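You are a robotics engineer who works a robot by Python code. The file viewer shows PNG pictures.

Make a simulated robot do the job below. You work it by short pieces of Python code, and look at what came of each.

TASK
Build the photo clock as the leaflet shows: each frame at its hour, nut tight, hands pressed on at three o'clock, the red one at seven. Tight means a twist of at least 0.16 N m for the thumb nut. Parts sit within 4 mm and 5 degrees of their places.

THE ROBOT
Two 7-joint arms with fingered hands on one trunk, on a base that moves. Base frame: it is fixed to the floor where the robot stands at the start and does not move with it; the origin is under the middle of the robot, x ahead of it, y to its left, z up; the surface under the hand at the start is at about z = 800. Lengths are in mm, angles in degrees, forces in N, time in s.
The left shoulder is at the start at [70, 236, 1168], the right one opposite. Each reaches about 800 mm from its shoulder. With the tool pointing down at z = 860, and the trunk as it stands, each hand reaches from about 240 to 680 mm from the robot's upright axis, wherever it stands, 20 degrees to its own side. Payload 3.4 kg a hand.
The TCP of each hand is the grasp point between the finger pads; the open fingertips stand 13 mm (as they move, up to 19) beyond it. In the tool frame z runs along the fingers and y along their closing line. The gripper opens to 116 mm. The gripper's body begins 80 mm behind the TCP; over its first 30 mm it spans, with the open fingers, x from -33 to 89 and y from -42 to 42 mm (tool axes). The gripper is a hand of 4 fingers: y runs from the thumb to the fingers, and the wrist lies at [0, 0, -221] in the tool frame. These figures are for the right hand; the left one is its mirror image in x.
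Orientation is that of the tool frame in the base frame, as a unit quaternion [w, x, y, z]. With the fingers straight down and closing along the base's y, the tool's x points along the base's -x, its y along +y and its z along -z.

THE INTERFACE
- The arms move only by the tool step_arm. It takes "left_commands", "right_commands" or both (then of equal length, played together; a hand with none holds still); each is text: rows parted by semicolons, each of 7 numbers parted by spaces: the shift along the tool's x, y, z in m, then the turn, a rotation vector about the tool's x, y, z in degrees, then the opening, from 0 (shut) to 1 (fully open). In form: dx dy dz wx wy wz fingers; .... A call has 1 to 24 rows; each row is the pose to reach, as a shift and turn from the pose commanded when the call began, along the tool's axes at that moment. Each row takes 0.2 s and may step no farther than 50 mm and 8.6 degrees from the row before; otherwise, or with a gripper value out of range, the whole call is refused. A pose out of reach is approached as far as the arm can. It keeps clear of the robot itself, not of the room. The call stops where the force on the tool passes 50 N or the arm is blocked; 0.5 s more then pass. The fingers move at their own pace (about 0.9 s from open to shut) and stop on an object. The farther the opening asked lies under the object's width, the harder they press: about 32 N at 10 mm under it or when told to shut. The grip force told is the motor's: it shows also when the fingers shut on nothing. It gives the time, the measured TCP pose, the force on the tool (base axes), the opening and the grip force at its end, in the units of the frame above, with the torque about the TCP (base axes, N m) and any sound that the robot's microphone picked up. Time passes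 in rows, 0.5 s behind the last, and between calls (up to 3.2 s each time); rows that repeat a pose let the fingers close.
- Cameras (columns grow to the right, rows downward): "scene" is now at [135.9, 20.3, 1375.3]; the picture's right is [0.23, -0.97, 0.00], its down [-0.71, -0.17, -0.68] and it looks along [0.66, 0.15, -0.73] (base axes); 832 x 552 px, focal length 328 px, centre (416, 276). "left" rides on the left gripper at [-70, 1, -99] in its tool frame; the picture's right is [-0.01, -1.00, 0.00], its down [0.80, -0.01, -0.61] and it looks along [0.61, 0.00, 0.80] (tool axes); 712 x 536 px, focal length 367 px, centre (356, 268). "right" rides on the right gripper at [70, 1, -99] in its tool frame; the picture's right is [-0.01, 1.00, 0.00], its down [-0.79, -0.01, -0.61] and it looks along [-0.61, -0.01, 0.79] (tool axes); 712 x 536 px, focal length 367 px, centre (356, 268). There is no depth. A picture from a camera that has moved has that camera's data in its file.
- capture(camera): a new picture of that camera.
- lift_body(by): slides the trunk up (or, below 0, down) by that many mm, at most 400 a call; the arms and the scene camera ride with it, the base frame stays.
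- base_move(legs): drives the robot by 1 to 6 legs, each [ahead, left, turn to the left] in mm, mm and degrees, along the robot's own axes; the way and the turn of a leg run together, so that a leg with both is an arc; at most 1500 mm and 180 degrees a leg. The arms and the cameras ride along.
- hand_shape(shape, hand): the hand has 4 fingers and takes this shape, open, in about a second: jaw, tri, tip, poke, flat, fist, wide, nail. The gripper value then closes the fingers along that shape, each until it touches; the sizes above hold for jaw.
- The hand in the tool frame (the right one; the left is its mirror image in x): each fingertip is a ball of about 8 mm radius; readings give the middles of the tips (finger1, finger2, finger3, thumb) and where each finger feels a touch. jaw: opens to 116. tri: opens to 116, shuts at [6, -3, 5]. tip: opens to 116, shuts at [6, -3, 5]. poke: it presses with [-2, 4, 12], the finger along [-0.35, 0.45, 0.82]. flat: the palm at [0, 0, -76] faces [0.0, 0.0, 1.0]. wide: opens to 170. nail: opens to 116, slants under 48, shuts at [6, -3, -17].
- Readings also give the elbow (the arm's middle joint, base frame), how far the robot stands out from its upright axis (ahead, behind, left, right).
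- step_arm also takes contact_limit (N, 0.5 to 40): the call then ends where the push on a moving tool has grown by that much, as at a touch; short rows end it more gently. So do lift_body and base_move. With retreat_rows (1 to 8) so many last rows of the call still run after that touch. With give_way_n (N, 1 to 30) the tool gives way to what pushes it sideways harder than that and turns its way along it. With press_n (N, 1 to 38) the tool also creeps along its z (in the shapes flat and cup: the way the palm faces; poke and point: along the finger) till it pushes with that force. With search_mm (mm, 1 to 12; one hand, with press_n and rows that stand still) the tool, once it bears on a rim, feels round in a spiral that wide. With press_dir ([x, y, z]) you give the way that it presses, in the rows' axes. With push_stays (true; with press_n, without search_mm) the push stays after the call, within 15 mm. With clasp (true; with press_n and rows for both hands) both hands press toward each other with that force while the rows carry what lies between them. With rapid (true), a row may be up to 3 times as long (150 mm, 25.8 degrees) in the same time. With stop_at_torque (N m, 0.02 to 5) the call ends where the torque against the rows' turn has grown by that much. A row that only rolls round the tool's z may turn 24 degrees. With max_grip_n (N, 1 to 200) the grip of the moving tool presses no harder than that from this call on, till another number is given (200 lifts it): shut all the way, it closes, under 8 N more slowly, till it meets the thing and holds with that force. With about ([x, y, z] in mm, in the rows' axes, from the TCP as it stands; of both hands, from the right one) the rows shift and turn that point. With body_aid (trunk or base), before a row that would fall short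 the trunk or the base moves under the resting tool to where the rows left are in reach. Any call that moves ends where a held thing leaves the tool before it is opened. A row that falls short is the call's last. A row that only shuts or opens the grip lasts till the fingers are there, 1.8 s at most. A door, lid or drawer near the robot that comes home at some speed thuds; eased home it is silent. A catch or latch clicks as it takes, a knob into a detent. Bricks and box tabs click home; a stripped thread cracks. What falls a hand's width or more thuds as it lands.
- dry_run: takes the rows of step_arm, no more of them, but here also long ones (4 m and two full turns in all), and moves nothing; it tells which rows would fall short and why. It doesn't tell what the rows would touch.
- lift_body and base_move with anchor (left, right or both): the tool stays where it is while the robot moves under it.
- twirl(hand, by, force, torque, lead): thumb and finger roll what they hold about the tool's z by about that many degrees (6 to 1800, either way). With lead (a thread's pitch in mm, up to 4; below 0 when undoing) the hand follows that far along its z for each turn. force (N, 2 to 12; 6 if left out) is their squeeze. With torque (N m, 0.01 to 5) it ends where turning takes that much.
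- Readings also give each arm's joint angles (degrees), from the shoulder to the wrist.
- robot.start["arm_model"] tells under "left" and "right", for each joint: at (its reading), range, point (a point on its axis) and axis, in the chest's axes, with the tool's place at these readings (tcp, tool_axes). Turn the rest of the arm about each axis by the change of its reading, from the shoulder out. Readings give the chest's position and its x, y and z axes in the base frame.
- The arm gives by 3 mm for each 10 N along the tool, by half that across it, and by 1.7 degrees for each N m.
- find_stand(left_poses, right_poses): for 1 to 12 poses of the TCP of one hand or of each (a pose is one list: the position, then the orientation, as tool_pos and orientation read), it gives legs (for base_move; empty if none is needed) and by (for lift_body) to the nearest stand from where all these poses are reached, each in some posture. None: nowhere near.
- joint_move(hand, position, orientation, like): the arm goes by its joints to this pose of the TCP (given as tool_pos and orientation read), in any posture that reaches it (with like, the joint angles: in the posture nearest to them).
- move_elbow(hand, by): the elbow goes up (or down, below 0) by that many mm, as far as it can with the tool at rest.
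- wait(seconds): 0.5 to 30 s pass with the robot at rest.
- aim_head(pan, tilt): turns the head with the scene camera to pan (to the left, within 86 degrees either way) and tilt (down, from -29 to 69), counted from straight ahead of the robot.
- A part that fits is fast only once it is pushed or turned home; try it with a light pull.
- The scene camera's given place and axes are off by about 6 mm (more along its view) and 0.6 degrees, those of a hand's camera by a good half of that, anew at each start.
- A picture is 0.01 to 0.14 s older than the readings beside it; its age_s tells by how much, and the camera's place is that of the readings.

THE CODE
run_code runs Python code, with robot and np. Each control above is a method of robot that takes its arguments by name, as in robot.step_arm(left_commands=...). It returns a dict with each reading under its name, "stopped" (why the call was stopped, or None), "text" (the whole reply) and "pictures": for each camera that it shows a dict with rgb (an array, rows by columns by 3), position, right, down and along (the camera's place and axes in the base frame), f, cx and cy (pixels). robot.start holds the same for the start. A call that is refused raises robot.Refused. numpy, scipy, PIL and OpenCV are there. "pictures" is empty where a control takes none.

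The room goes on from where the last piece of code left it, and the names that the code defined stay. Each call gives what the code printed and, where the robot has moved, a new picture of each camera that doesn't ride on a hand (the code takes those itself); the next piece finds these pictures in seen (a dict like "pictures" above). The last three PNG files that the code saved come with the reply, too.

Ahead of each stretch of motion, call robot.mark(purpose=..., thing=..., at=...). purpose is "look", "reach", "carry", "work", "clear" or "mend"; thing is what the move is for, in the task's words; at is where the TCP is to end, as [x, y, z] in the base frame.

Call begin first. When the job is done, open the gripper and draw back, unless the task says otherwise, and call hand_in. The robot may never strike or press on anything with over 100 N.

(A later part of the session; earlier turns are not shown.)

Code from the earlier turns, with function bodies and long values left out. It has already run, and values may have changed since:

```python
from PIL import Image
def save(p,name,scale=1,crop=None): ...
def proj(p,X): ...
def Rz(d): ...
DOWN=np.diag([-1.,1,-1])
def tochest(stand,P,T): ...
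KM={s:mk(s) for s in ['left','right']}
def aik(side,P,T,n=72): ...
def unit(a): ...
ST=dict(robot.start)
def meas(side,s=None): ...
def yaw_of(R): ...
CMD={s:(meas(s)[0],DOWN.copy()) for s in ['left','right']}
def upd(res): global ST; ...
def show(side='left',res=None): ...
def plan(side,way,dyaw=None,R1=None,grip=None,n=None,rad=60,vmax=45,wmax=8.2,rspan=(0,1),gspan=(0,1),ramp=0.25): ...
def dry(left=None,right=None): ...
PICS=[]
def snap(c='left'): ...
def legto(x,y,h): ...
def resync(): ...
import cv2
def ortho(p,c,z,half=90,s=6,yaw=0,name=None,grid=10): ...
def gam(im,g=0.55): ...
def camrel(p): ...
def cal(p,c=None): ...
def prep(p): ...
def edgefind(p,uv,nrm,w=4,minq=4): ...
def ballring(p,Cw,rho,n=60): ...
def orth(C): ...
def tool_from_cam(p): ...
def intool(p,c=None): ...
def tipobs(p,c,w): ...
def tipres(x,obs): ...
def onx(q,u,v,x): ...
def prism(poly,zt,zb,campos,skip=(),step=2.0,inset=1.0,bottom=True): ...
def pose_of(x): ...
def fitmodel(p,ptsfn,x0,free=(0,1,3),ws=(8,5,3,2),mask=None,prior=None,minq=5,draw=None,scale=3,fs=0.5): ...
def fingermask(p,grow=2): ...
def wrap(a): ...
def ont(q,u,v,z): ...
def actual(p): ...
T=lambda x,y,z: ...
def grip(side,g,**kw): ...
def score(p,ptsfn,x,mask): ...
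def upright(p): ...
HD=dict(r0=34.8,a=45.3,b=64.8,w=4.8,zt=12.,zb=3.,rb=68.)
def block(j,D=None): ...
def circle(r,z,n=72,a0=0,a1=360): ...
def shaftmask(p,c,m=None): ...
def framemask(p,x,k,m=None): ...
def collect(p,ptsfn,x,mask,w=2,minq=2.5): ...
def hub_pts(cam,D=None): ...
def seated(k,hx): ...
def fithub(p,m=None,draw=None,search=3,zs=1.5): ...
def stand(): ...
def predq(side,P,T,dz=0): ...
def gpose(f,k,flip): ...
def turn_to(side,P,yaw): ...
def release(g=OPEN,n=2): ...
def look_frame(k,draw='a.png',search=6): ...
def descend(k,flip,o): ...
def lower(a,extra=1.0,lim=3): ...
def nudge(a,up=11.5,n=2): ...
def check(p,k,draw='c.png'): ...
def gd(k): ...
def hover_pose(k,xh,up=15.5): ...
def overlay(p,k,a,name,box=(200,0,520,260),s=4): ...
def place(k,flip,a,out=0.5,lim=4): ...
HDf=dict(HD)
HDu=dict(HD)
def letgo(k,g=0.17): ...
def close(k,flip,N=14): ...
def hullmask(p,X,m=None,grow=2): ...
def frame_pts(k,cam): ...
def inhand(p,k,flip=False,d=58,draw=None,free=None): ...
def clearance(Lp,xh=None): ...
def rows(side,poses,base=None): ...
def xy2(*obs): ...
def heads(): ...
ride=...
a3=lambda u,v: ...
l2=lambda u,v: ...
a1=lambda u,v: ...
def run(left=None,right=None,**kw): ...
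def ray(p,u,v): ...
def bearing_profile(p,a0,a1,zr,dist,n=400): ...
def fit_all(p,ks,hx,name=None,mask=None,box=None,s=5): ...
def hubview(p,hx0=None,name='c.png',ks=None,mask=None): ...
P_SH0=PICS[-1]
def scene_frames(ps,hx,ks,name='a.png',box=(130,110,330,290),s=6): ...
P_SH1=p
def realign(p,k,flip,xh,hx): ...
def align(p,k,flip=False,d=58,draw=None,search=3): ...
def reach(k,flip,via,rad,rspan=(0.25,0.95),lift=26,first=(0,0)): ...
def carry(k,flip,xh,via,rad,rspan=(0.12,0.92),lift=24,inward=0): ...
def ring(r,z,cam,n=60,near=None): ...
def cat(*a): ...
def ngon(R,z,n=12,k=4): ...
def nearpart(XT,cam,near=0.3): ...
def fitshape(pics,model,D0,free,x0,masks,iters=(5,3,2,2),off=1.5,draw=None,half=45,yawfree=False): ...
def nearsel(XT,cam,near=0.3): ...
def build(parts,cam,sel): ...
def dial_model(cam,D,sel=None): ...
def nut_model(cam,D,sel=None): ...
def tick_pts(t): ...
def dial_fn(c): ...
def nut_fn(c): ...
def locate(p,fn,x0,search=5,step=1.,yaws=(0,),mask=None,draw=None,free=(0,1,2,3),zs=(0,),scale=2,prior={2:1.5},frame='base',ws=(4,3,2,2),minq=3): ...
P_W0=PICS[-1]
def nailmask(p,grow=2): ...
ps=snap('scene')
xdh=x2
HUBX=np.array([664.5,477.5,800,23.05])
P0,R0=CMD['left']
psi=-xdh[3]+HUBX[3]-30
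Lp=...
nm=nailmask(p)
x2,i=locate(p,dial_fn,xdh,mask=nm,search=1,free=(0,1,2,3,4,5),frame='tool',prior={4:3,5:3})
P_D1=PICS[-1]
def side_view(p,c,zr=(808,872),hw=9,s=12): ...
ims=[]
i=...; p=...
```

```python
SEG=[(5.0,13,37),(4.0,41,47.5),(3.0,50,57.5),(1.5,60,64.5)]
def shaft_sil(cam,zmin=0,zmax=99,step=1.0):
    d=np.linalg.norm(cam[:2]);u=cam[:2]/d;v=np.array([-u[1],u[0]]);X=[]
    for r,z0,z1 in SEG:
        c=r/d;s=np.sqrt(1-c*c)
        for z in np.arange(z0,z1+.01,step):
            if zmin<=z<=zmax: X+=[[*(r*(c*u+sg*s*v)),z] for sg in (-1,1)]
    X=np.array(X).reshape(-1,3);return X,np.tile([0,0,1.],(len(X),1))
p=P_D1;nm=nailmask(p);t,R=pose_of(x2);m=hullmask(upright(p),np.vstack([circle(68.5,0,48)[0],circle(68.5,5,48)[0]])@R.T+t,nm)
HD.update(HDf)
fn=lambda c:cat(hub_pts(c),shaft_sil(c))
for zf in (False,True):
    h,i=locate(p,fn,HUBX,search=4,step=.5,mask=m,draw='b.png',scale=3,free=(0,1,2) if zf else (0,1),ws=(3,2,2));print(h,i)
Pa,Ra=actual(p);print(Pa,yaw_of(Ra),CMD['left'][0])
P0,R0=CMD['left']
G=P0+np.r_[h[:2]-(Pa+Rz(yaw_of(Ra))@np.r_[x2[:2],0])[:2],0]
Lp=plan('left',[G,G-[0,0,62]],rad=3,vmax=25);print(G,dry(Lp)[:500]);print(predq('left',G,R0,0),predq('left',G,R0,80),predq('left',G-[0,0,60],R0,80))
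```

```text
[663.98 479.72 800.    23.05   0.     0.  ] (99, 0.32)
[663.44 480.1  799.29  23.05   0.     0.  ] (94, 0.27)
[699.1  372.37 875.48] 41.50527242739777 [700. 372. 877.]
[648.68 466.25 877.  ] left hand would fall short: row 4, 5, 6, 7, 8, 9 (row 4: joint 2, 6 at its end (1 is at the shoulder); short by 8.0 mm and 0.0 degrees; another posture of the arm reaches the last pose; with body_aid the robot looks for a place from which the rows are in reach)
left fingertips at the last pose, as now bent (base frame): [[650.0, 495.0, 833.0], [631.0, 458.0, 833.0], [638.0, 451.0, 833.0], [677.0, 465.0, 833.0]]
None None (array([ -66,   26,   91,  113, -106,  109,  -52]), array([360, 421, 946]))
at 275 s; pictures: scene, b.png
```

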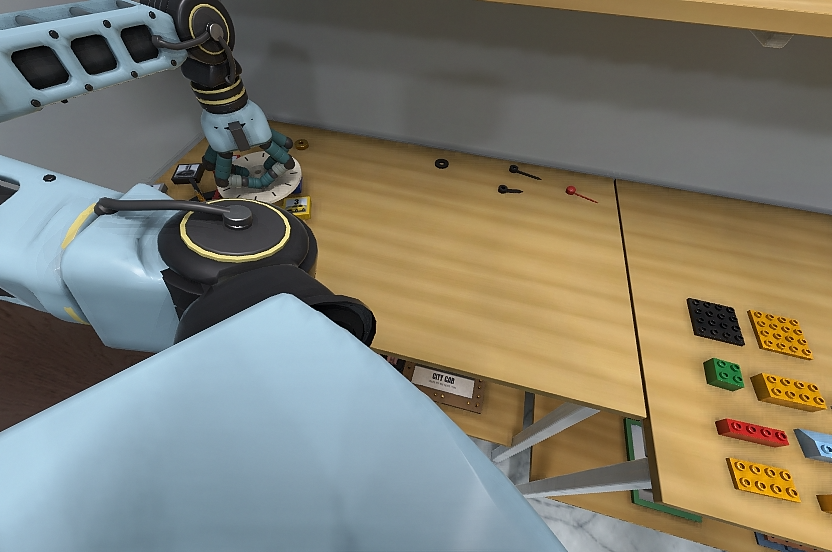

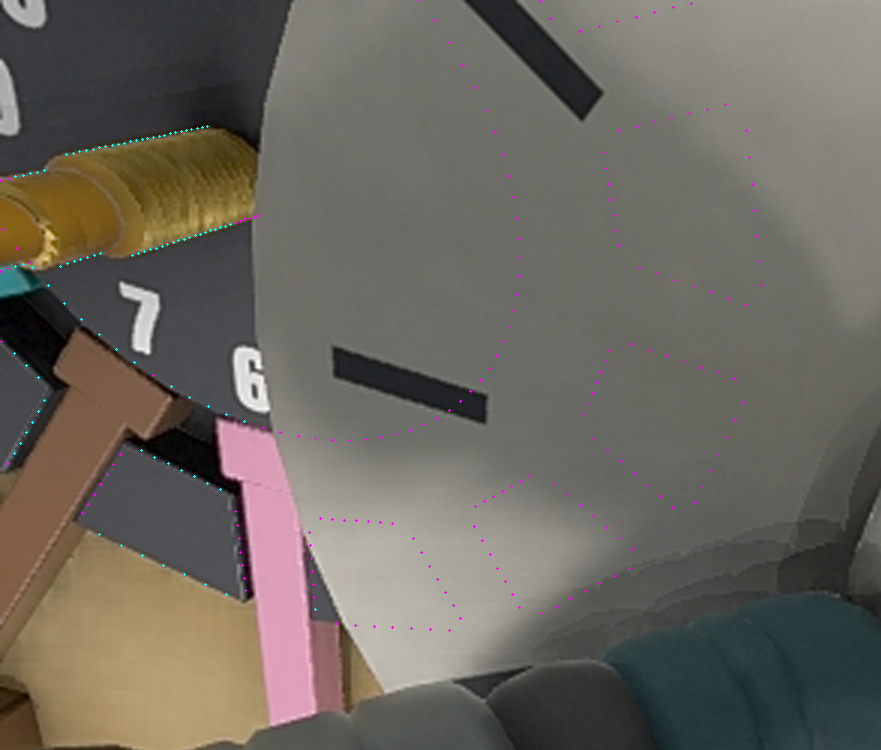

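```python
print(stand())
def qat(st,P,yaw,dz=(-30,25)):
    Pc,Tc=tochest(st,np.array(P,float),Rz(yaw)@DOWN);s=aik('left',Pc,Tc,120)
    if s is None: return None
    Q,E=s;ok=(Q[:,5]>0)&(Q[:,4]<0)&(Q[:,0]>30)&(E[:,2]>dz[0])&(E[:,2]<dz[1])
    if not ok.any(): return None
    return Q[ok][np.argmin(Q[ok,1])]
S=KM['left']['S'];print(S)
parts={'nut':(903,412,800),'washer':(922,96,797),'hour':(872,-22,800),'minute':(935,-22,800),'red':(905,-140,800)}
out=[]
for x in (225,238):
  for y in range(-80,81,20):
    for hd in range(-44,-15,4):
        st=(x,y,hd,1042.);sh=Rz(hd)@S+[x,y,1042]
        qs=[qat(st,P,41) for P in ((648,464,880),(648,464,815))]
        if any(q is None for q in qs): continue
        q2=max(q[1] for q in qs);ds=[np.linalg.norm(np.array(P)+[0,0,221]-sh) for P in parts.values()]
        if q2<143: out.append((round(max(ds)),x,y,hd,round(q2),[round(d) for d in ds]))
out.sort()
for o_ in out[:12]: print(o_)
print()
for o_ in sorted(out,key=lambda o:max(o[5][:4]))[:12]: print(o_)
print([ (d,qat((0,0,0,1042.),Rz(0)@S+[d,0,1042-221-20],0)) for d in (560,570,575,580,585,590,595)])
```

```text
(224.7, 35.1, -40.1, 1041.7)
[ 66.14 235.     0.55]
(564, 238, -40, -32, 142, [564, 505, 477, 537, 554])
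(570, 238, -40, -28, 137, [568, 517, 492, 552, 570])
(574, 238, -60, -32, 141, [574, 504, 471, 532, 545])
(575, 225, -40, -32, 140, [575, 518, 489, 550, 565])
(575, 225, -20, -32, 141, [565, 519, 496, 555, 575])
(578, 238, -60, -28, 136, [578, 516, 486, 547, 561])
(580, 238, -20, -28, 137, [559, 519, 499, 558, 580])
(582, 225, -40, -28, 134, [579, 530, 504, 564, 582])
(583, 238, -60, -24, 130, [583, 530, 501, 562, 577])
(585, 225, -60, -32, 139, [585, 517, 484, 545, 556])
(585, 225, 0, -32, 141, [556, 521, 503, 562, 585])
(585, 238, -80, -32, 140, [585, 504, 466, 528, 536])

(580, 238, -20, -28, 137, [559, 519, 499, 558, 580])
(585, 225, 0, -32, 141, [556, 521, 503, 562, 585])
(564, 238, -40, -32, 142, [564, 505, 477, 537, 554])
(575, 225, -20, -32, 141, [565, 519, 496, 555, 575])
(591, 238, 0, -28, 138, [550, 522, 506, 565, 591])
(570, 238, -40, -28, 137, [568, 517, 492, 552, 570])
(596, 225, 20, -32, 142, [547, 524, 510, 569, 596])
(591, 225, -20, -28, 135, [570, 532, 511, 570, 591])
(602, 238, 20, -28, 138, [541, 526, 514, 572, 602])
(574, 238, -60, -32, 141, [574, 504, 471, 532, 545])
(587, 238, -40, -24, 130, [574, 531, 508, 567, 587])
(597, 238, -20, -24, 131, [565, 533, 515, 574, 597])
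[(560, array([  97.56,   20.86, -115.8 ,   43.58,  -68.  ,   79.83,  -70.91])), (570, array([  98.24,   15.55, -124.43,   35.43,  -58.58,   79.01,  -75.73])), (575, array([  99.18,   11.12, -136.11,   30.09,  -46.2 ,   78.03,  -79.76])), (580, array([  99.65,    0.62, -177.07,   22.43,   -3.02,   77.44,  -89.45])), (585, None), (590, None), (595, None)]
at 275 s; pictures: none, as the robot has not moved
```

```python
to=(237,-30,-30.);print(legto(*to),ride(meas('left')[0],to),ride(meas('right')[0],to))
robot.mark(purpose="carry",thing="dial",at=[649.,466.,814.])
res=upd(robot.base_move(legs=[[float(v) for v in legto(*to)]]));print(res['stopped'],ST['robot x, y, heading'])
res=upd(robot.aim_head(pan=48,tilt=55))
resync();show()
p=snap();nm=nailmask(p)
x2,i=locate(p,dial_fn,x2,mask=nm,search=1,free=(0,1,2,3,4,5),frame='tool',prior={4:3,5:3});print('in hand',x2,i);save(p,'a.png',1.5)
```

```text
[np.float64(47.5), np.float64(-46.3), 10.1] [644.55 383.78 875.1 ] [ 367.31 -485.    979.4 ]
None [239.6, -32.9, -29.7]
t 277.9 stopped: None | pos [643.7 384.6 876.3] yaw 51.70 tilt 0.16 F [-0.6, -0.2, -0.6] T [-0.01, 0.01, 0.01] w 15.6 g 11.8
   q [71.1, 145.1, -75.3, 120.5, -75.0, 85.4, -31.7] elbow [339.5, 389.5, 1115.1] chest [241.3, -30.9, 1040.6] tips [[-18.1, 19.4, -17.1], [18.4, 4.9, -18.3], [19.2, -4.8, -18.5], [-19.0, -19.6, -17.8]]
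    {'left_touch': [[-21.7, 17.1, -9.6], None, None, [-19.6, -17.7, -9.8]]}
in hand [ 20.64  -0.33  -2.46 -48.67  -0.73   0.09] (160, 0.4)
at 278 s; pictures: scene, a.png
```

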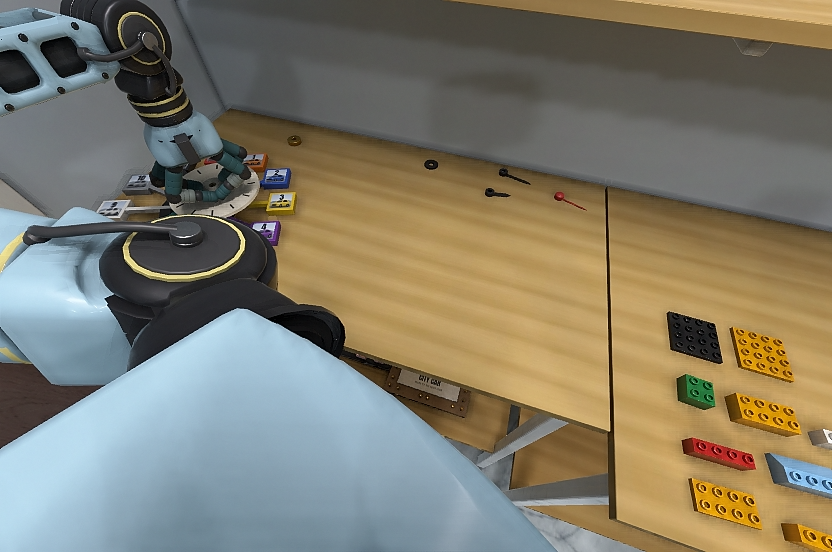

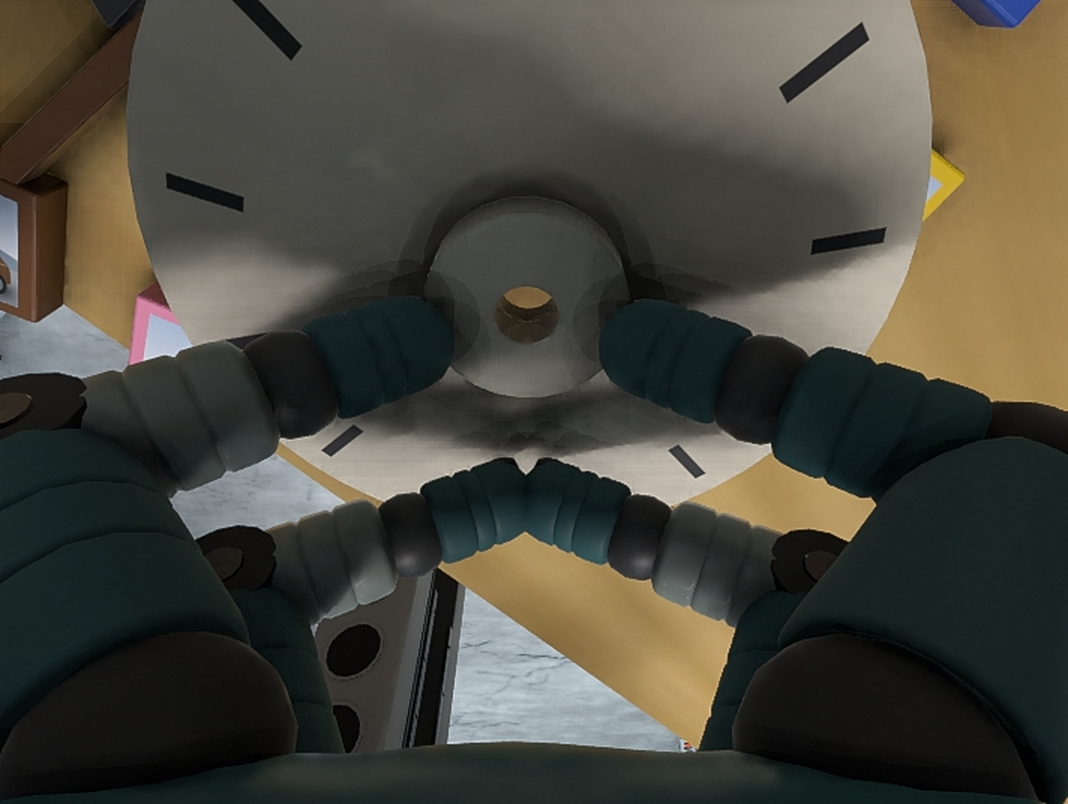

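```python
HUBX=np.array([664.2,479.0,800,23.05]);xdh=x2
P0,R0=CMD['left'];Pa,Ra=actual(PICS[-1]);psi=-xdh[3]+HUBX[3]-30
G=P0+np.r_[HUBX[:2]-(Rz(psi)@np.r_[xdh[:2],0])[:2]-Pa[:2],875-Pa[2]]
Lp=plan('left',[G],dyaw=wrap(psi-yaw_of(Ra)),vmax=28)
t=dry(Lp+[(G-[0,0,z],Lp[-1][1],0.) for z in (20,40,62)]);print(len(Lp),G,t.split('\n')[0])
def frames_fn(ks):
    def fn(c):
        out=[]
        for k in ks:
            t,R=pose_of(seated(k,np.zeros(4)));X,T=frame_pts(k,R.T@(c-t));m=(X[:,0]>84)&(X[:,2]>12)|((X[:,0]>34)&(X[:,0]<84));out.append((X[m]@R.T+t,T[m]@R.T))
        return cat(*out)
    return fn
def dialmask(p,x,m):
    t,R=pose_of(x);return hullmask(upright(p),np.vstack([circle(68.5,0,48)[0],circle(68.5,5,48)[0]])@R.T+t,m)
if t.startswith('every'):
    run(Lp);show();p=snap();nm=nailmask(p)
    xdh,i=locate(p,dial_fn,xdh,mask=nm,search=0,free=(0,1,2,3,4,5),frame='tool',prior={4:3,5:3});print('in hand',xdh,i)
    h,i=locate(p,frames_fn((2,3,4,5,6,7,8,9)),HUBX,search=4,step=.5,mask=dialmask(p,xdh,nm),draw='b.png',scale=2,free=(0,1,3),ws=(4,3,2));Pa,Ra=actual(p)
    print(h,i,'dial centre',Pa+Ra@DOWN@xdh[:3],yaw_of(Ra)+xdh[3])
```

```text
4 [647.18 466.82 875.44] every row is in reach
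t 279.3 stopped: None | pos [647.4 467.9 875.9] yaw 41.84 tilt 0.11 F [0.1, -1.4, 0.1] T [-0.01, 0.01, 0.01] w 15.6 g 12.1
   q [71.5, 142.5, -78.8, 103.6, -76.1, 86.3, -56.2] elbow [351.2, 395.7, 1109.9] chest [241.3, -30.6, 1040.6] tips [[-18.1, 19.4, -17.1], [18.4, 4.9, -18.3], [19.2, -4.8, -18.5], [-19.0, -19.6, -17.8]]
    {'left_touch': [[-21.8, 17.5, -8.9], None, None, [-19.6, -18.3, -10.0]], "left joints allow a turn about the tool's z of": [110.0, -230.0]}
in hand [ 20.63  -0.32  -2.46 -48.78  -0.69  -0.  ] (161, 0.4)
[664.04 477.72 800.    23.15   0.     0.  ] (245, 0.49) dial centre [662.9  480.05 871.96] -7.007296355707389
at 279 s; pictures: scene, b.png
```

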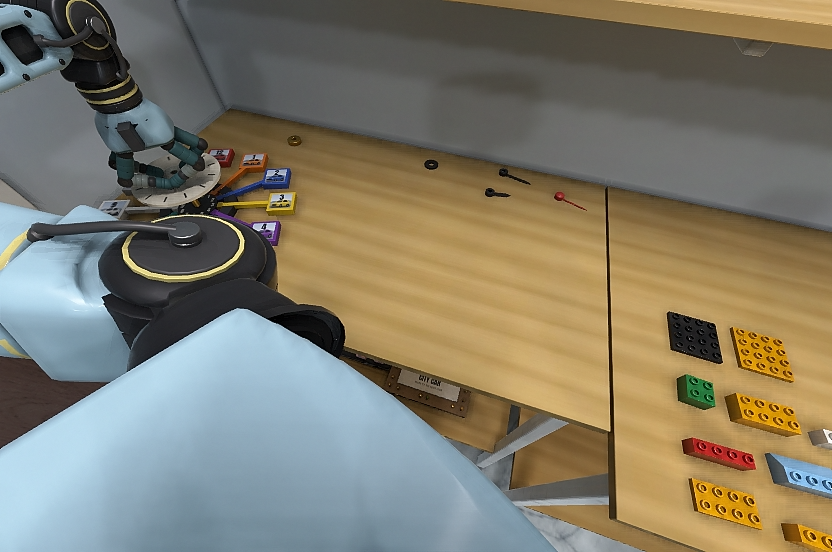

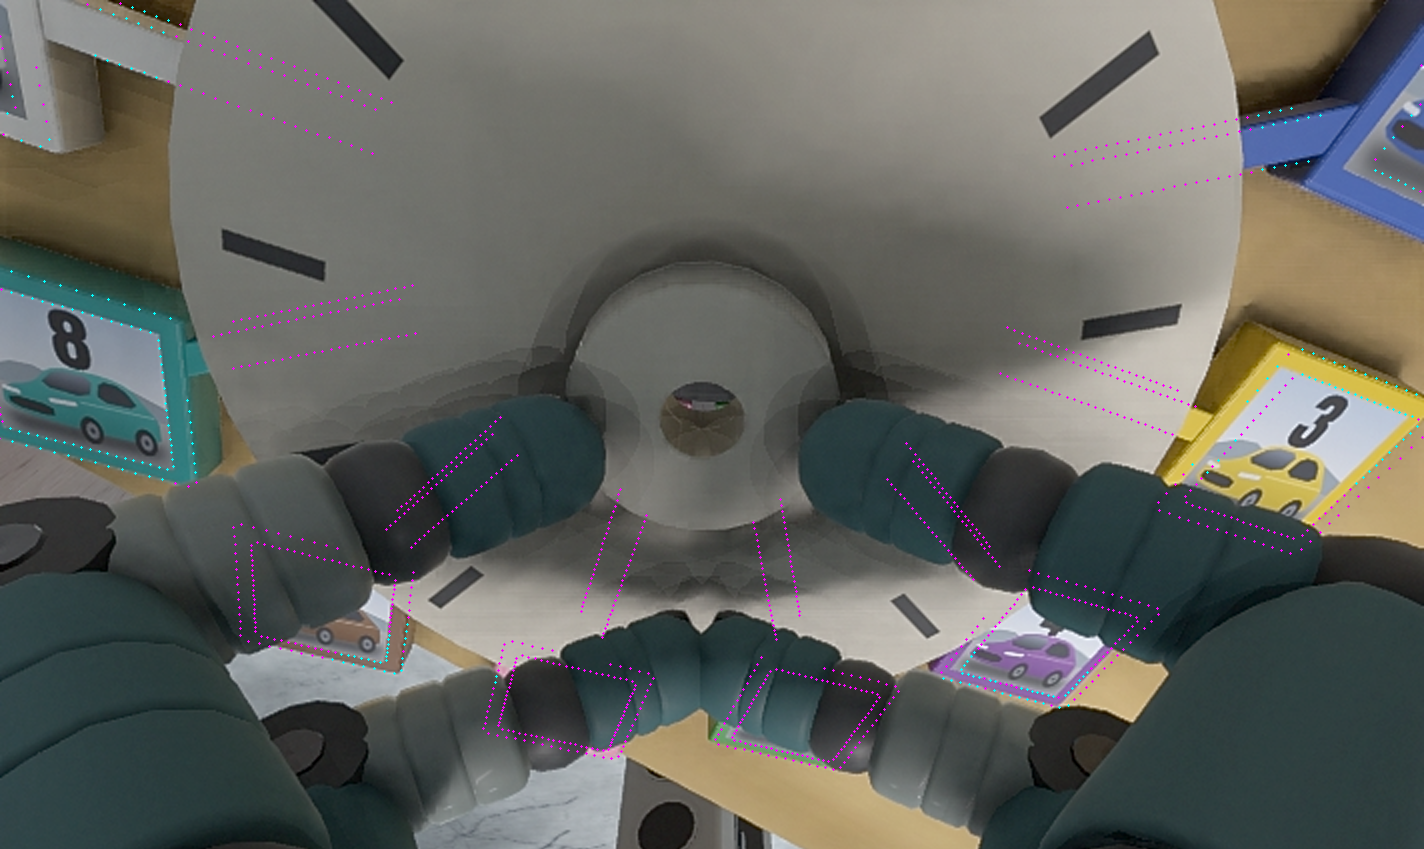

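```python
P0,R0=CMD['left'];d=np.array([1.1,-2.1,0])
res=run([(P0+d-[0,0,z],R0,0.) for z in (2,6,10,14,18,21)],contact_limit=2);show()
p=snap();nm=nailmask(p)
xdh,i=locate(p,dial_fn,xdh,mask=nm,search=0,free=(0,1,2,3,4,5),frame='tool',prior={4:3,5:3});print('in hand',xdh,i)
def crop(p,box,s,name,marks=(),g=.6):
    im=cv2.resize(gam(p['rgb'],g)[box[1]:box[3],box[0]:box[2]],None,fx=s,fy=s,interpolation=cv2.INTER_CUBIC)
    for uv,col in marks:
        for u,v in uv: cv2.circle(im,(int((u-box[0])*s),int((v-box[1])*s)),2,col,-1)
    Image.fromarray(im).save(name)
q=upright(p);t,R=pose_of(xdh);Pa,Ra=actual(p);ztop=865.5-(Pa[2]+xdh[2]);print('pin top above the underside',ztop)
crop(p,(315,170,390,250),12,'a.png',[(proj(q,circle(5.5,12.1,24)[0]@R.T+t),(0,255,255)),(proj(q,circle(1.5,ztop,12)[0]@R.T+t),(255,0,255))])
```

```text
t 281.0 stopped: None | pos [648.7 463.2 854.2] yaw 41.84 tilt 0.23 F [0.3, -1.1, -1.3] T [-0.01, 0.03, 0.02] w 15.6 g 11.9
   q [72.8, 141.9, -82.2, 104.6, -77.9, 83.8, -55.3] elbow [352.1, 393.8, 1102.4] chest [240.8, -31.9, 1040.0] tips [[-18.1, 19.4, -17.1], [18.4, 4.9, -18.3], [19.2, -4.8, -18.5], [-19.0, -19.6, -17.8]]
    {'left_touch': [[-22.0, 17.7, -9.1], None, None, [-18.4, -17.6, -9.7]], "left joints allow a turn about the tool's z of": [110.0, -240.0]}
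in hand [ 20.61  -0.31  -2.45 -48.8   -0.65  -0.06] (159, 0.38)
pin top above the underside 13.853685521805915
at 281 s; pictures: scene, a.png
```

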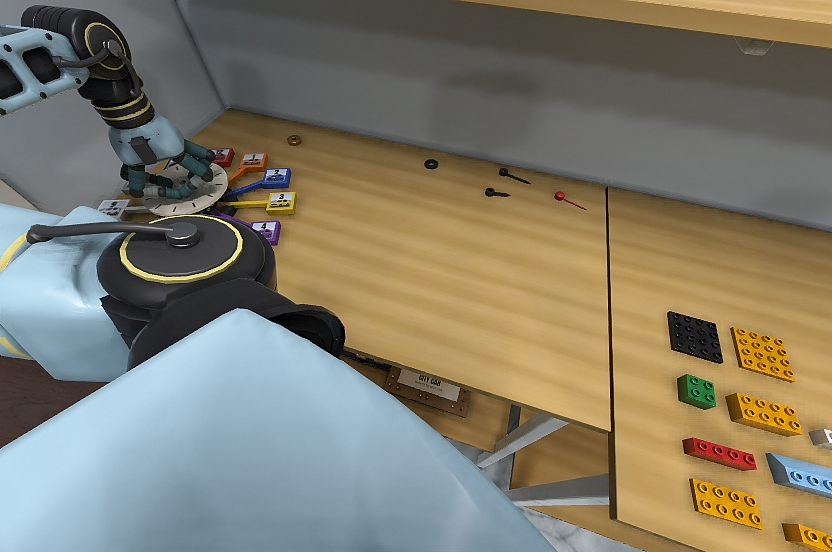

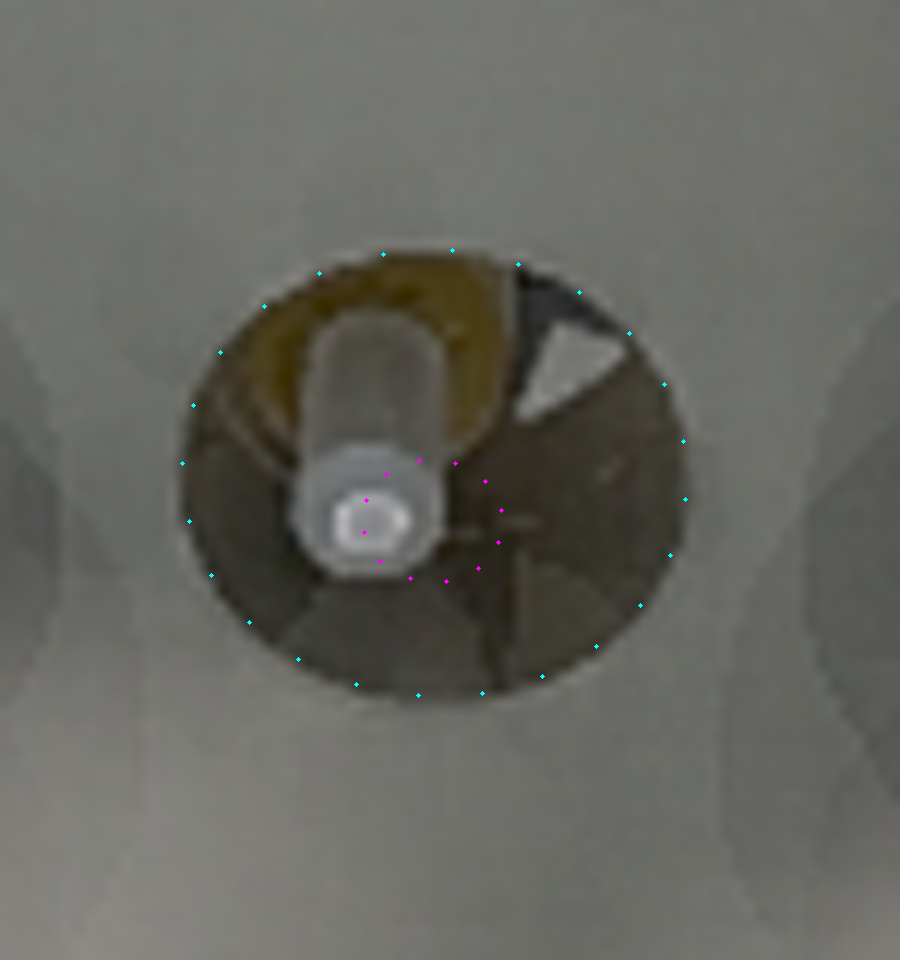

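```python
P0,R0=CMD['left'];d=R0@np.array([0,1.35,0]);d[2]=0
seq=[(P0+d-[0,0,z],R0,0.) for z in (1,5,9,12,15,19,24,29,34,37,39.5,41.5)]
res=run(seq,contact_limit=3);show()
p=snap();nm=nailmask(p)
xdh,i=locate(p,dial_fn,xdh,mask=nm,search=1,free=(0,1,2,3,4,5),frame='tool',prior={4:3,5:3});Pa,Ra=actual(p);print('in hand',xdh,i,'underside z',Pa[2]+xdh[2],'yaw',yaw_of(Ra)+xdh[3])
save(p,'a.png',1.5)
```

```text
STOPPED stopped in row 12 (left hand): the force on the tool changed by as much as was asked; the commanded pose now lies on the row's line, as far along as the tool got
t 284.1 stopped: stopped in row 12 (left hand): the force on the tool changed by as much as was asked; the commanded pose now lies on the row's line, as far along as the tool got | pos [648.2 465.7 815.5] yaw 41.84 tilt 0.26 F [-0.1, 0.0, 0.7] T [-0.03, 0.01, -0.02] w 15.6 g 12.1
   q [73.5, 141.1, -88.7, 105.1, -80.1, 77.9, -55.1] elbow [354.0, 397.9, 1097.0] chest [240.8, -31.9, 1039.9] tips [[-18.1, 19.4, -17.1], [18.4, 4.9, -18.3], [19.2, -4.8, -18.5], [-19.0, -19.6, -17.8]]
    {'left_touch': [[-22.1, 18.0, -8.7], None, None, [-19.1, -18.5, -8.5]], "left joints allow a turn about the tool's z of": [110.0, -290.0], 'stopped in row 12 (left hand)': "the force on the tool changed by as much as was asked; the commanded pose now lies on the row's line, as far along as the tool got"}
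in hand [ 20.49  -0.46  -2.53 -48.87   0.51  -0.75] (149, 0.35) underside z 812.4085191835828 yaw -7.05046870345749
at 284 s; pictures: scene, a.png
```

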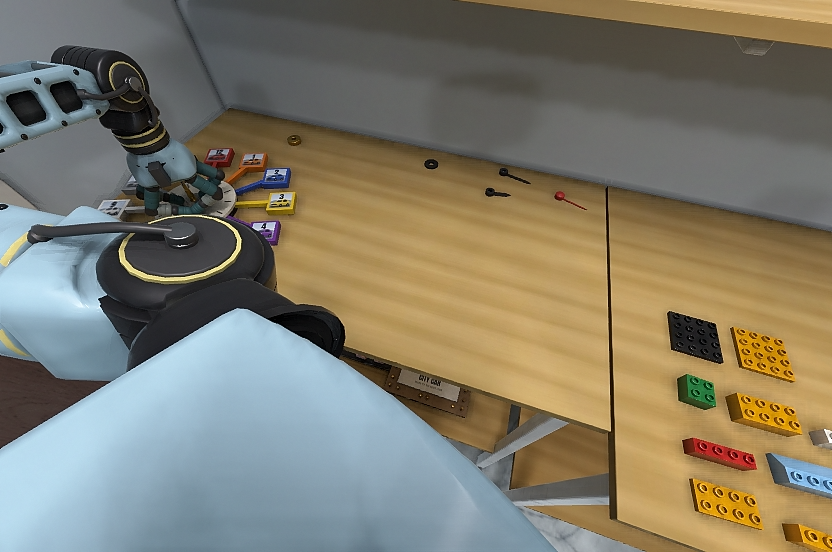

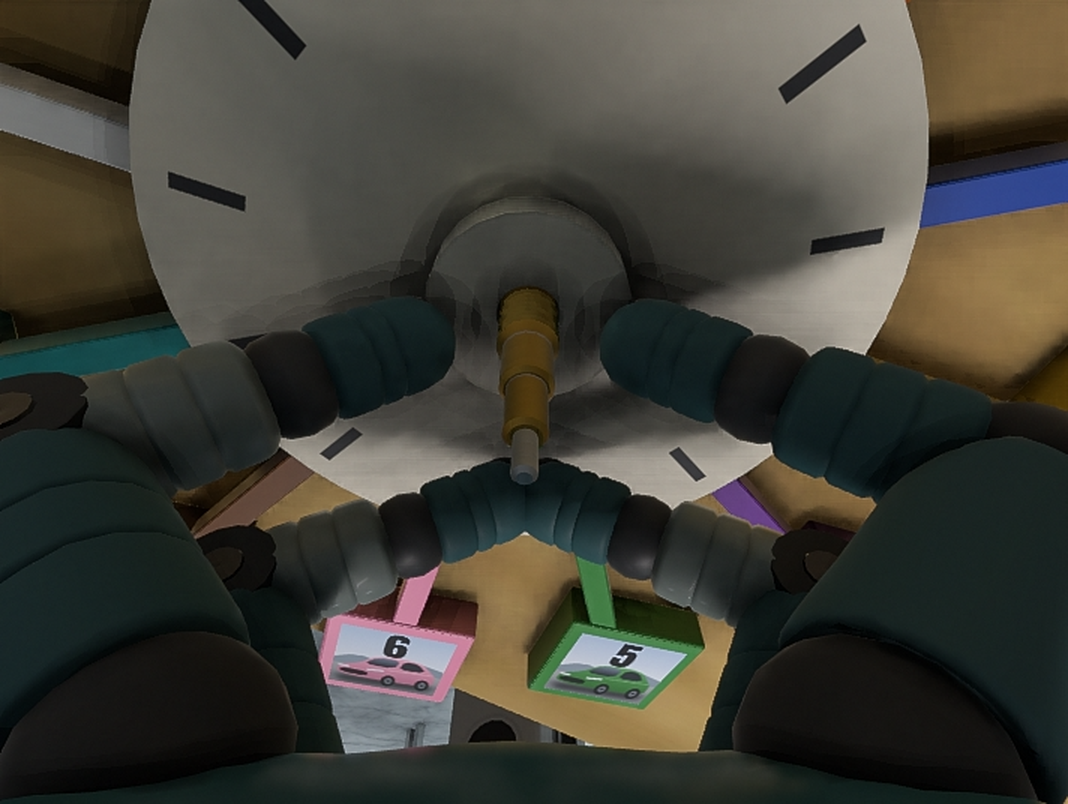

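```python
CMD['left']=(np.r_[seq[-1][0][:2],meas('left')[0][2]],R0);P0,R0=CMD['left']
robot.mark(purpose="clear",thing="dial",at=[P0[0],P0[1],872.])
run([(P0+[0,0,1],R0,0.36),(P0+[0,0,2],R0,0.40),(P0+[0,0,8],R0,0.40),(P0+[0,0,32],R0,0.40),(P0+[0,0,56],R0,0.38)]);show()
p=snap();nm=nailmask(p);P_DL=p
xd,i=locate(p,dial_fn,[664,478.5,812,-7],mask=shaftmask(cal(p),np.array([664,478.5,800]),nm),draw='c.png',search=3,free=(0,1,2,3,4,5),prior={4:3,5:3});print('dial',xd,i)
def washer_model(cam,D,sel=None): return build([(circle(D['R'],D['h'],48),None),(circle(D['R'],0,48),.4),(circle(D['rh'],D['h'],24),None)],cam,sel)
pw=[P_W0,PICS[P_W0['id']+1],snap('scene')]
for p in pw: prep(p)
DW=dict(R=13,h=3,rh=5.5)
for p in pw:
    x,i=locate(p,lambda c:washer_model(c,DW)[:2],[935,110,800,0],search=12,free=(0,1),ws=(2,2));print(x,i)
DW,xw=fitshape([cal(p) for p in pw],washer_model,DW,['R','h','rh'],[*x[:2],800,0],[np.zeros(p['rgb'].shape[:2],bool) for p in pw],draw='b.png',half=25,iters=(3,2,2))
```

```text
t 285.8 stopped: None | pos [648.8 466.  870.6] yaw 41.84 tilt 0.26 F [-0.2, -0.4, -0.9] T [-0.01, -0.01, 0.01] w 44.0 g 0.1
   q [70.7, 142.5, -79.4, 104.0, -75.8, 84.9, -56.0] elbow [350.6, 393.9, 1113.1] chest [240.7, -32.0, 1040.0] tips [[-19.3, 26.5, -15.0], [18.9, 27.6, -15.4], [18.9, -27.9, -14.3], [-19.3, -26.9, -14.8]]
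    {"left joints allow a turn about the tool's z of": [110.0, -230.0]}
dial [663.93 478.4  812.95  -7.24   0.45  -0.38] (191, 0.27)
[939.   102.31 800.     0.     0.     0.  ] (72, 0.42)
[938.87 103.66 800.     0.     0.     0.  ] (70, 0.55)
[933.37 111.46 800.     0.     0.     0.  ] (89, 0.68)
{'R': 15.23, 'h': 0.01, 'rh': 6.47} [[935.4, 108.8, 800.6, 0.0], [935.0, 108.5, 800.1, 0.0], [935.7, 110.6, 800.5, 0.0]] [61, 63, 89] 0.36
at 286 s; pictures: scene, c.png, b.png
```

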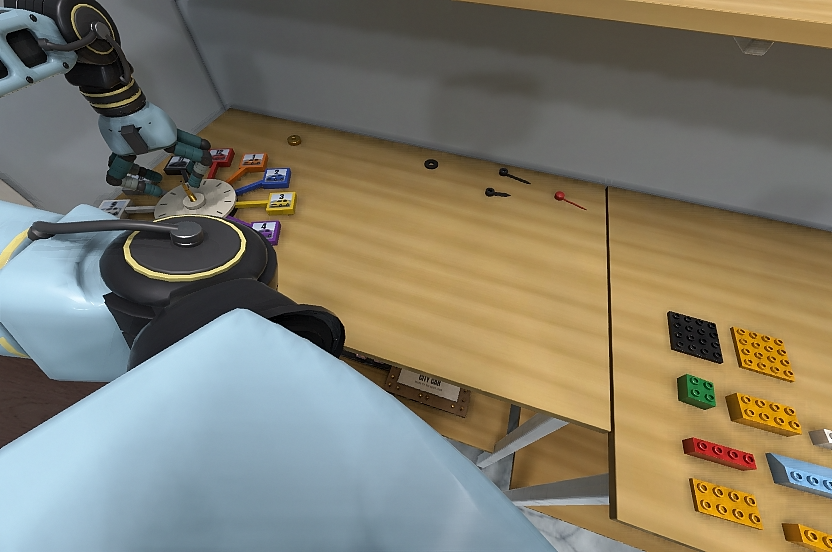

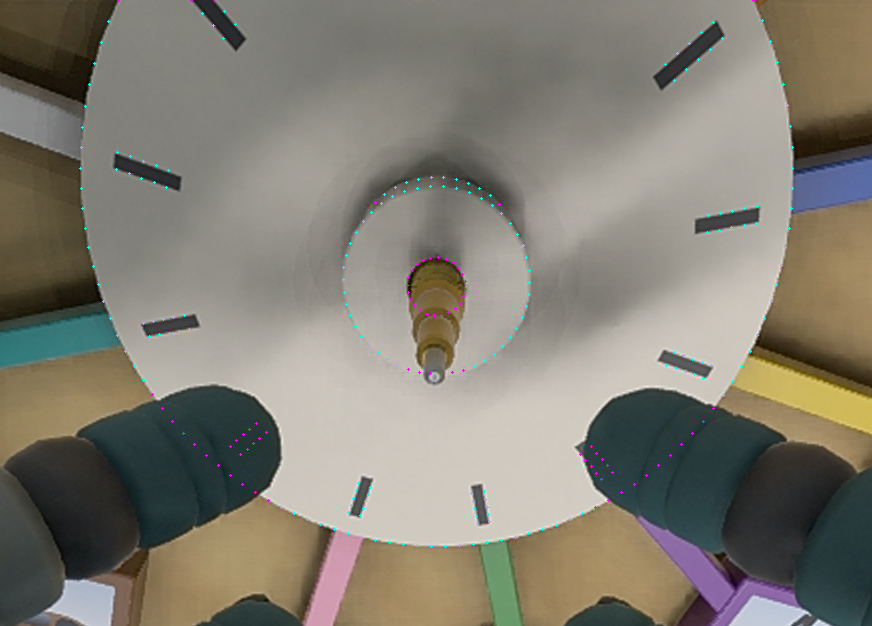

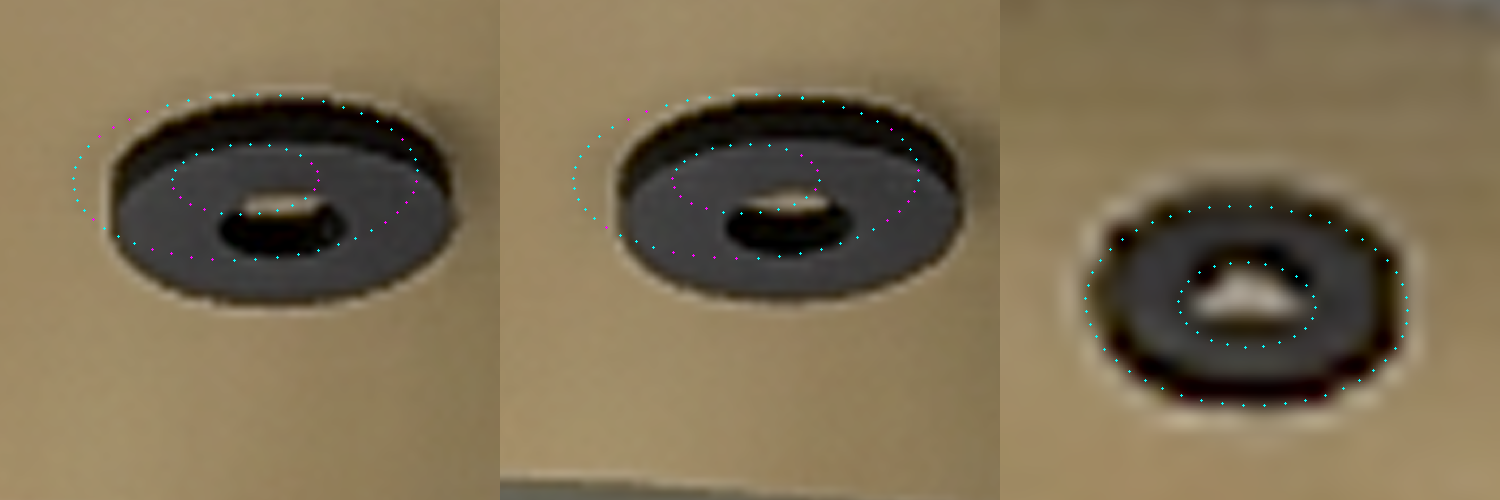

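```python
DW=dict(R=15,h=4,rh=5.5);xs_=[]
for p in pw:
    x,i=locate(p,lambda c:washer_model(c,DW)[:2],[937,108,800,0],search=6,step=.5,free=(0,1),ws=(2,2));print(x,i);xs_.append(x)
DW,xw=fitshape([cal(p) for p in pw[:2]],washer_model,DW,['R','h','rh'],[*xs_[0][:2],800,0],[np.zeros(p['rgb'].shape[:2],bool) for p in pw[:2]],draw='b.png',half=25,iters=(3,2,2))
WASH=np.array([936.5,109.5,800,0.])
P0,R0=CMD['left'];psi=155.
G=np.r_[WASH[:2]+19*unit(psi),812.]
Lp=plan('left',[[700,380,872],[745,250,826],[850,160,816],G],dyaw=psi-yaw_of(R0),rad=50,grip=0.32,rspan=(0,0.9))
print(len(Lp),dry(Lp).split('\n')[0],clearance(Lp)[0],predq('left',G,Rz(psi)@DOWN,0))
for P,R,g in Lp: print(P.round(),round(yaw_of(R)),end='; ')
```

```text
[938.62 107.23 800.     0.     0.     0.  ] (88, 0.11)
[938.61 108.58 800.     0.     0.     0.  ] (88, 0.13)
[933.79 110.2  800.     0.     0.     0.  ] (88, 0.47)
{'R': 15.22, 'h': 3.79, 'rh': 5.46} [[938.6, 107.4, 800.3, 0.0], [938.7, 107.6, 799.7, 0.0]] [89, 89] 0.12
17 every row is in reach shaft 2 shelf 27 ymax 548 (array([ 91,  65, -93,  71, -89,  88, 101]), array([ 654,  273, 1042]))
[652. 458. 872.] 46; [662. 442. 872.] 53; [676. 420. 872.] 61; [691. 392. 870.] 69; [705. 364. 865.] 77; [716. 334. 856.] 85; [726. 305. 846.] 93; [737. 276. 836.] 101; [753. 249. 828.] 109; [774. 225. 823.] 117; [799. 204. 821.] 125; [823. 183. 819.] 133; [849. 163. 816.] 141; [874. 145. 815.] 149; [897. 131. 813.] 154; [912. 122. 812.] 155; [919. 118. 812.] 155;
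at 286 s; pictures: scene, b.png
```

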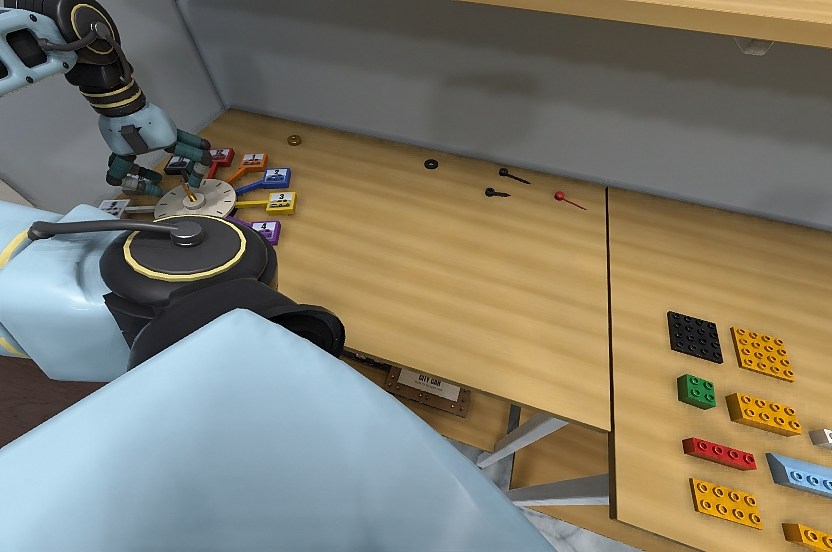

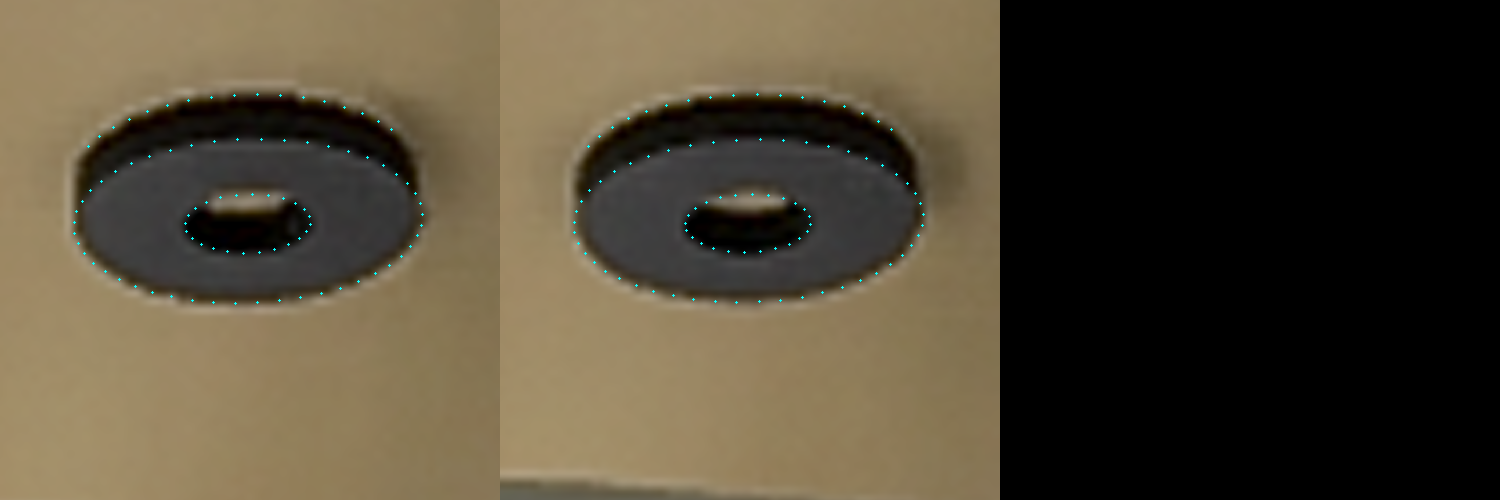

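```python
DW=dict(R=15.1,h=3.9,rh=5.5)
def washer_fn(c): return washer_model(c,DW)[:2]
def forearm_gap():
    E=np.array(ST['left_elbow']);return E
robot.mark(purpose="reach",thing="washer",at=[G[0],G[1],797.])
run(Lp[:10]);print(ST['left_elbow'])
if ST['left_elbow'][2]<1085:
    run(Lp[10:]);show();p=snap();nm=nailmask(p)
    xw,i=locate(p,washer_fn,WASH,mask=nm,search=5,draw='c.png',scale=4);Pa,Ra=actual(p);print(xw,i,'in tool',Ra.T@(xw[:3]-Pa));save(p,'a.png',1.3)
else: show()
```

```text
[522.1, 387.3, 1087.4]
t 288.6 stopped: None | pos [775.7 222.7 822.4] yaw 117.48 tilt 0.26 F [0.1, 0.2, -0.5] T [-0.01, 0.02, 0.0] w 40.0 g 0.0
   q [52.5, 107.4, -58.9, 113.9, -82.4, 81.2, 66.3] elbow [522.1, 387.3, 1087.4] chest [241.5, -33.1, 1040.3] tips [[-19.0, 26.4, -15.9], [19.1, 26.3, -16.2], [19.4, -26.5, -16.3], [-18.3, -26.7, -16.0]]
    {"left joints allow a turn about the tool's z of": [230.0, -100.0]}
at 289 s; pictures: scene
```

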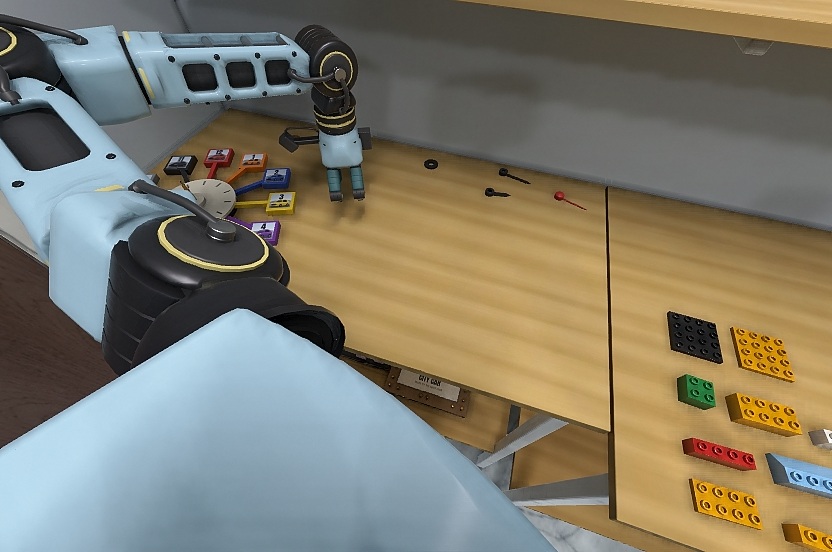

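```python
P0,R0=CMD['left']
Lp=plan('left',[[850,160,816],G],dyaw=psi-yaw_of(R0),rad=50,grip=0.32,rspan=(0,0.9))
run(Lp);show();p=snap();nm=nailmask(p)
xw,i=locate(p,washer_fn,WASH,mask=nm,search=5,draw='c.png',scale=4);Pa,Ra=actual(p);print(xw,i,'in tool',Ra.T@(xw[:3]-Pa));save(p,'a.png',1.3)
```

```text
t 291.3 stopped: None | pos [922.3 117.3 811.8] yaw 154.82 tilt 0.11 F [-1.0, 0.0, -0.3] T [0.0, 0.01, 0.02] w 36.5 g 0.1
   q [65.1, 62.1, -54.0, 72.2, -105.3, 99.2, 99.9] elbow [657.1, 268.6, 995.8] chest [242.6, -32.4, 1040.7] tips [[-19.5, 25.1, -17.8], [19.3, 26.1, -16.7], [18.4, -25.5, -17.3], [-18.8, -24.7, -17.0]]
    {"left joints allow a turn about the tool's z of": [270.0, -70.0]}
[936.84 113.63 799.96  -1.66   0.     0.  ] (84, 0.15) in tool [15.66 -1.93 11.9 ]
at 291 s; pictures: scene, c.png, a.png
```

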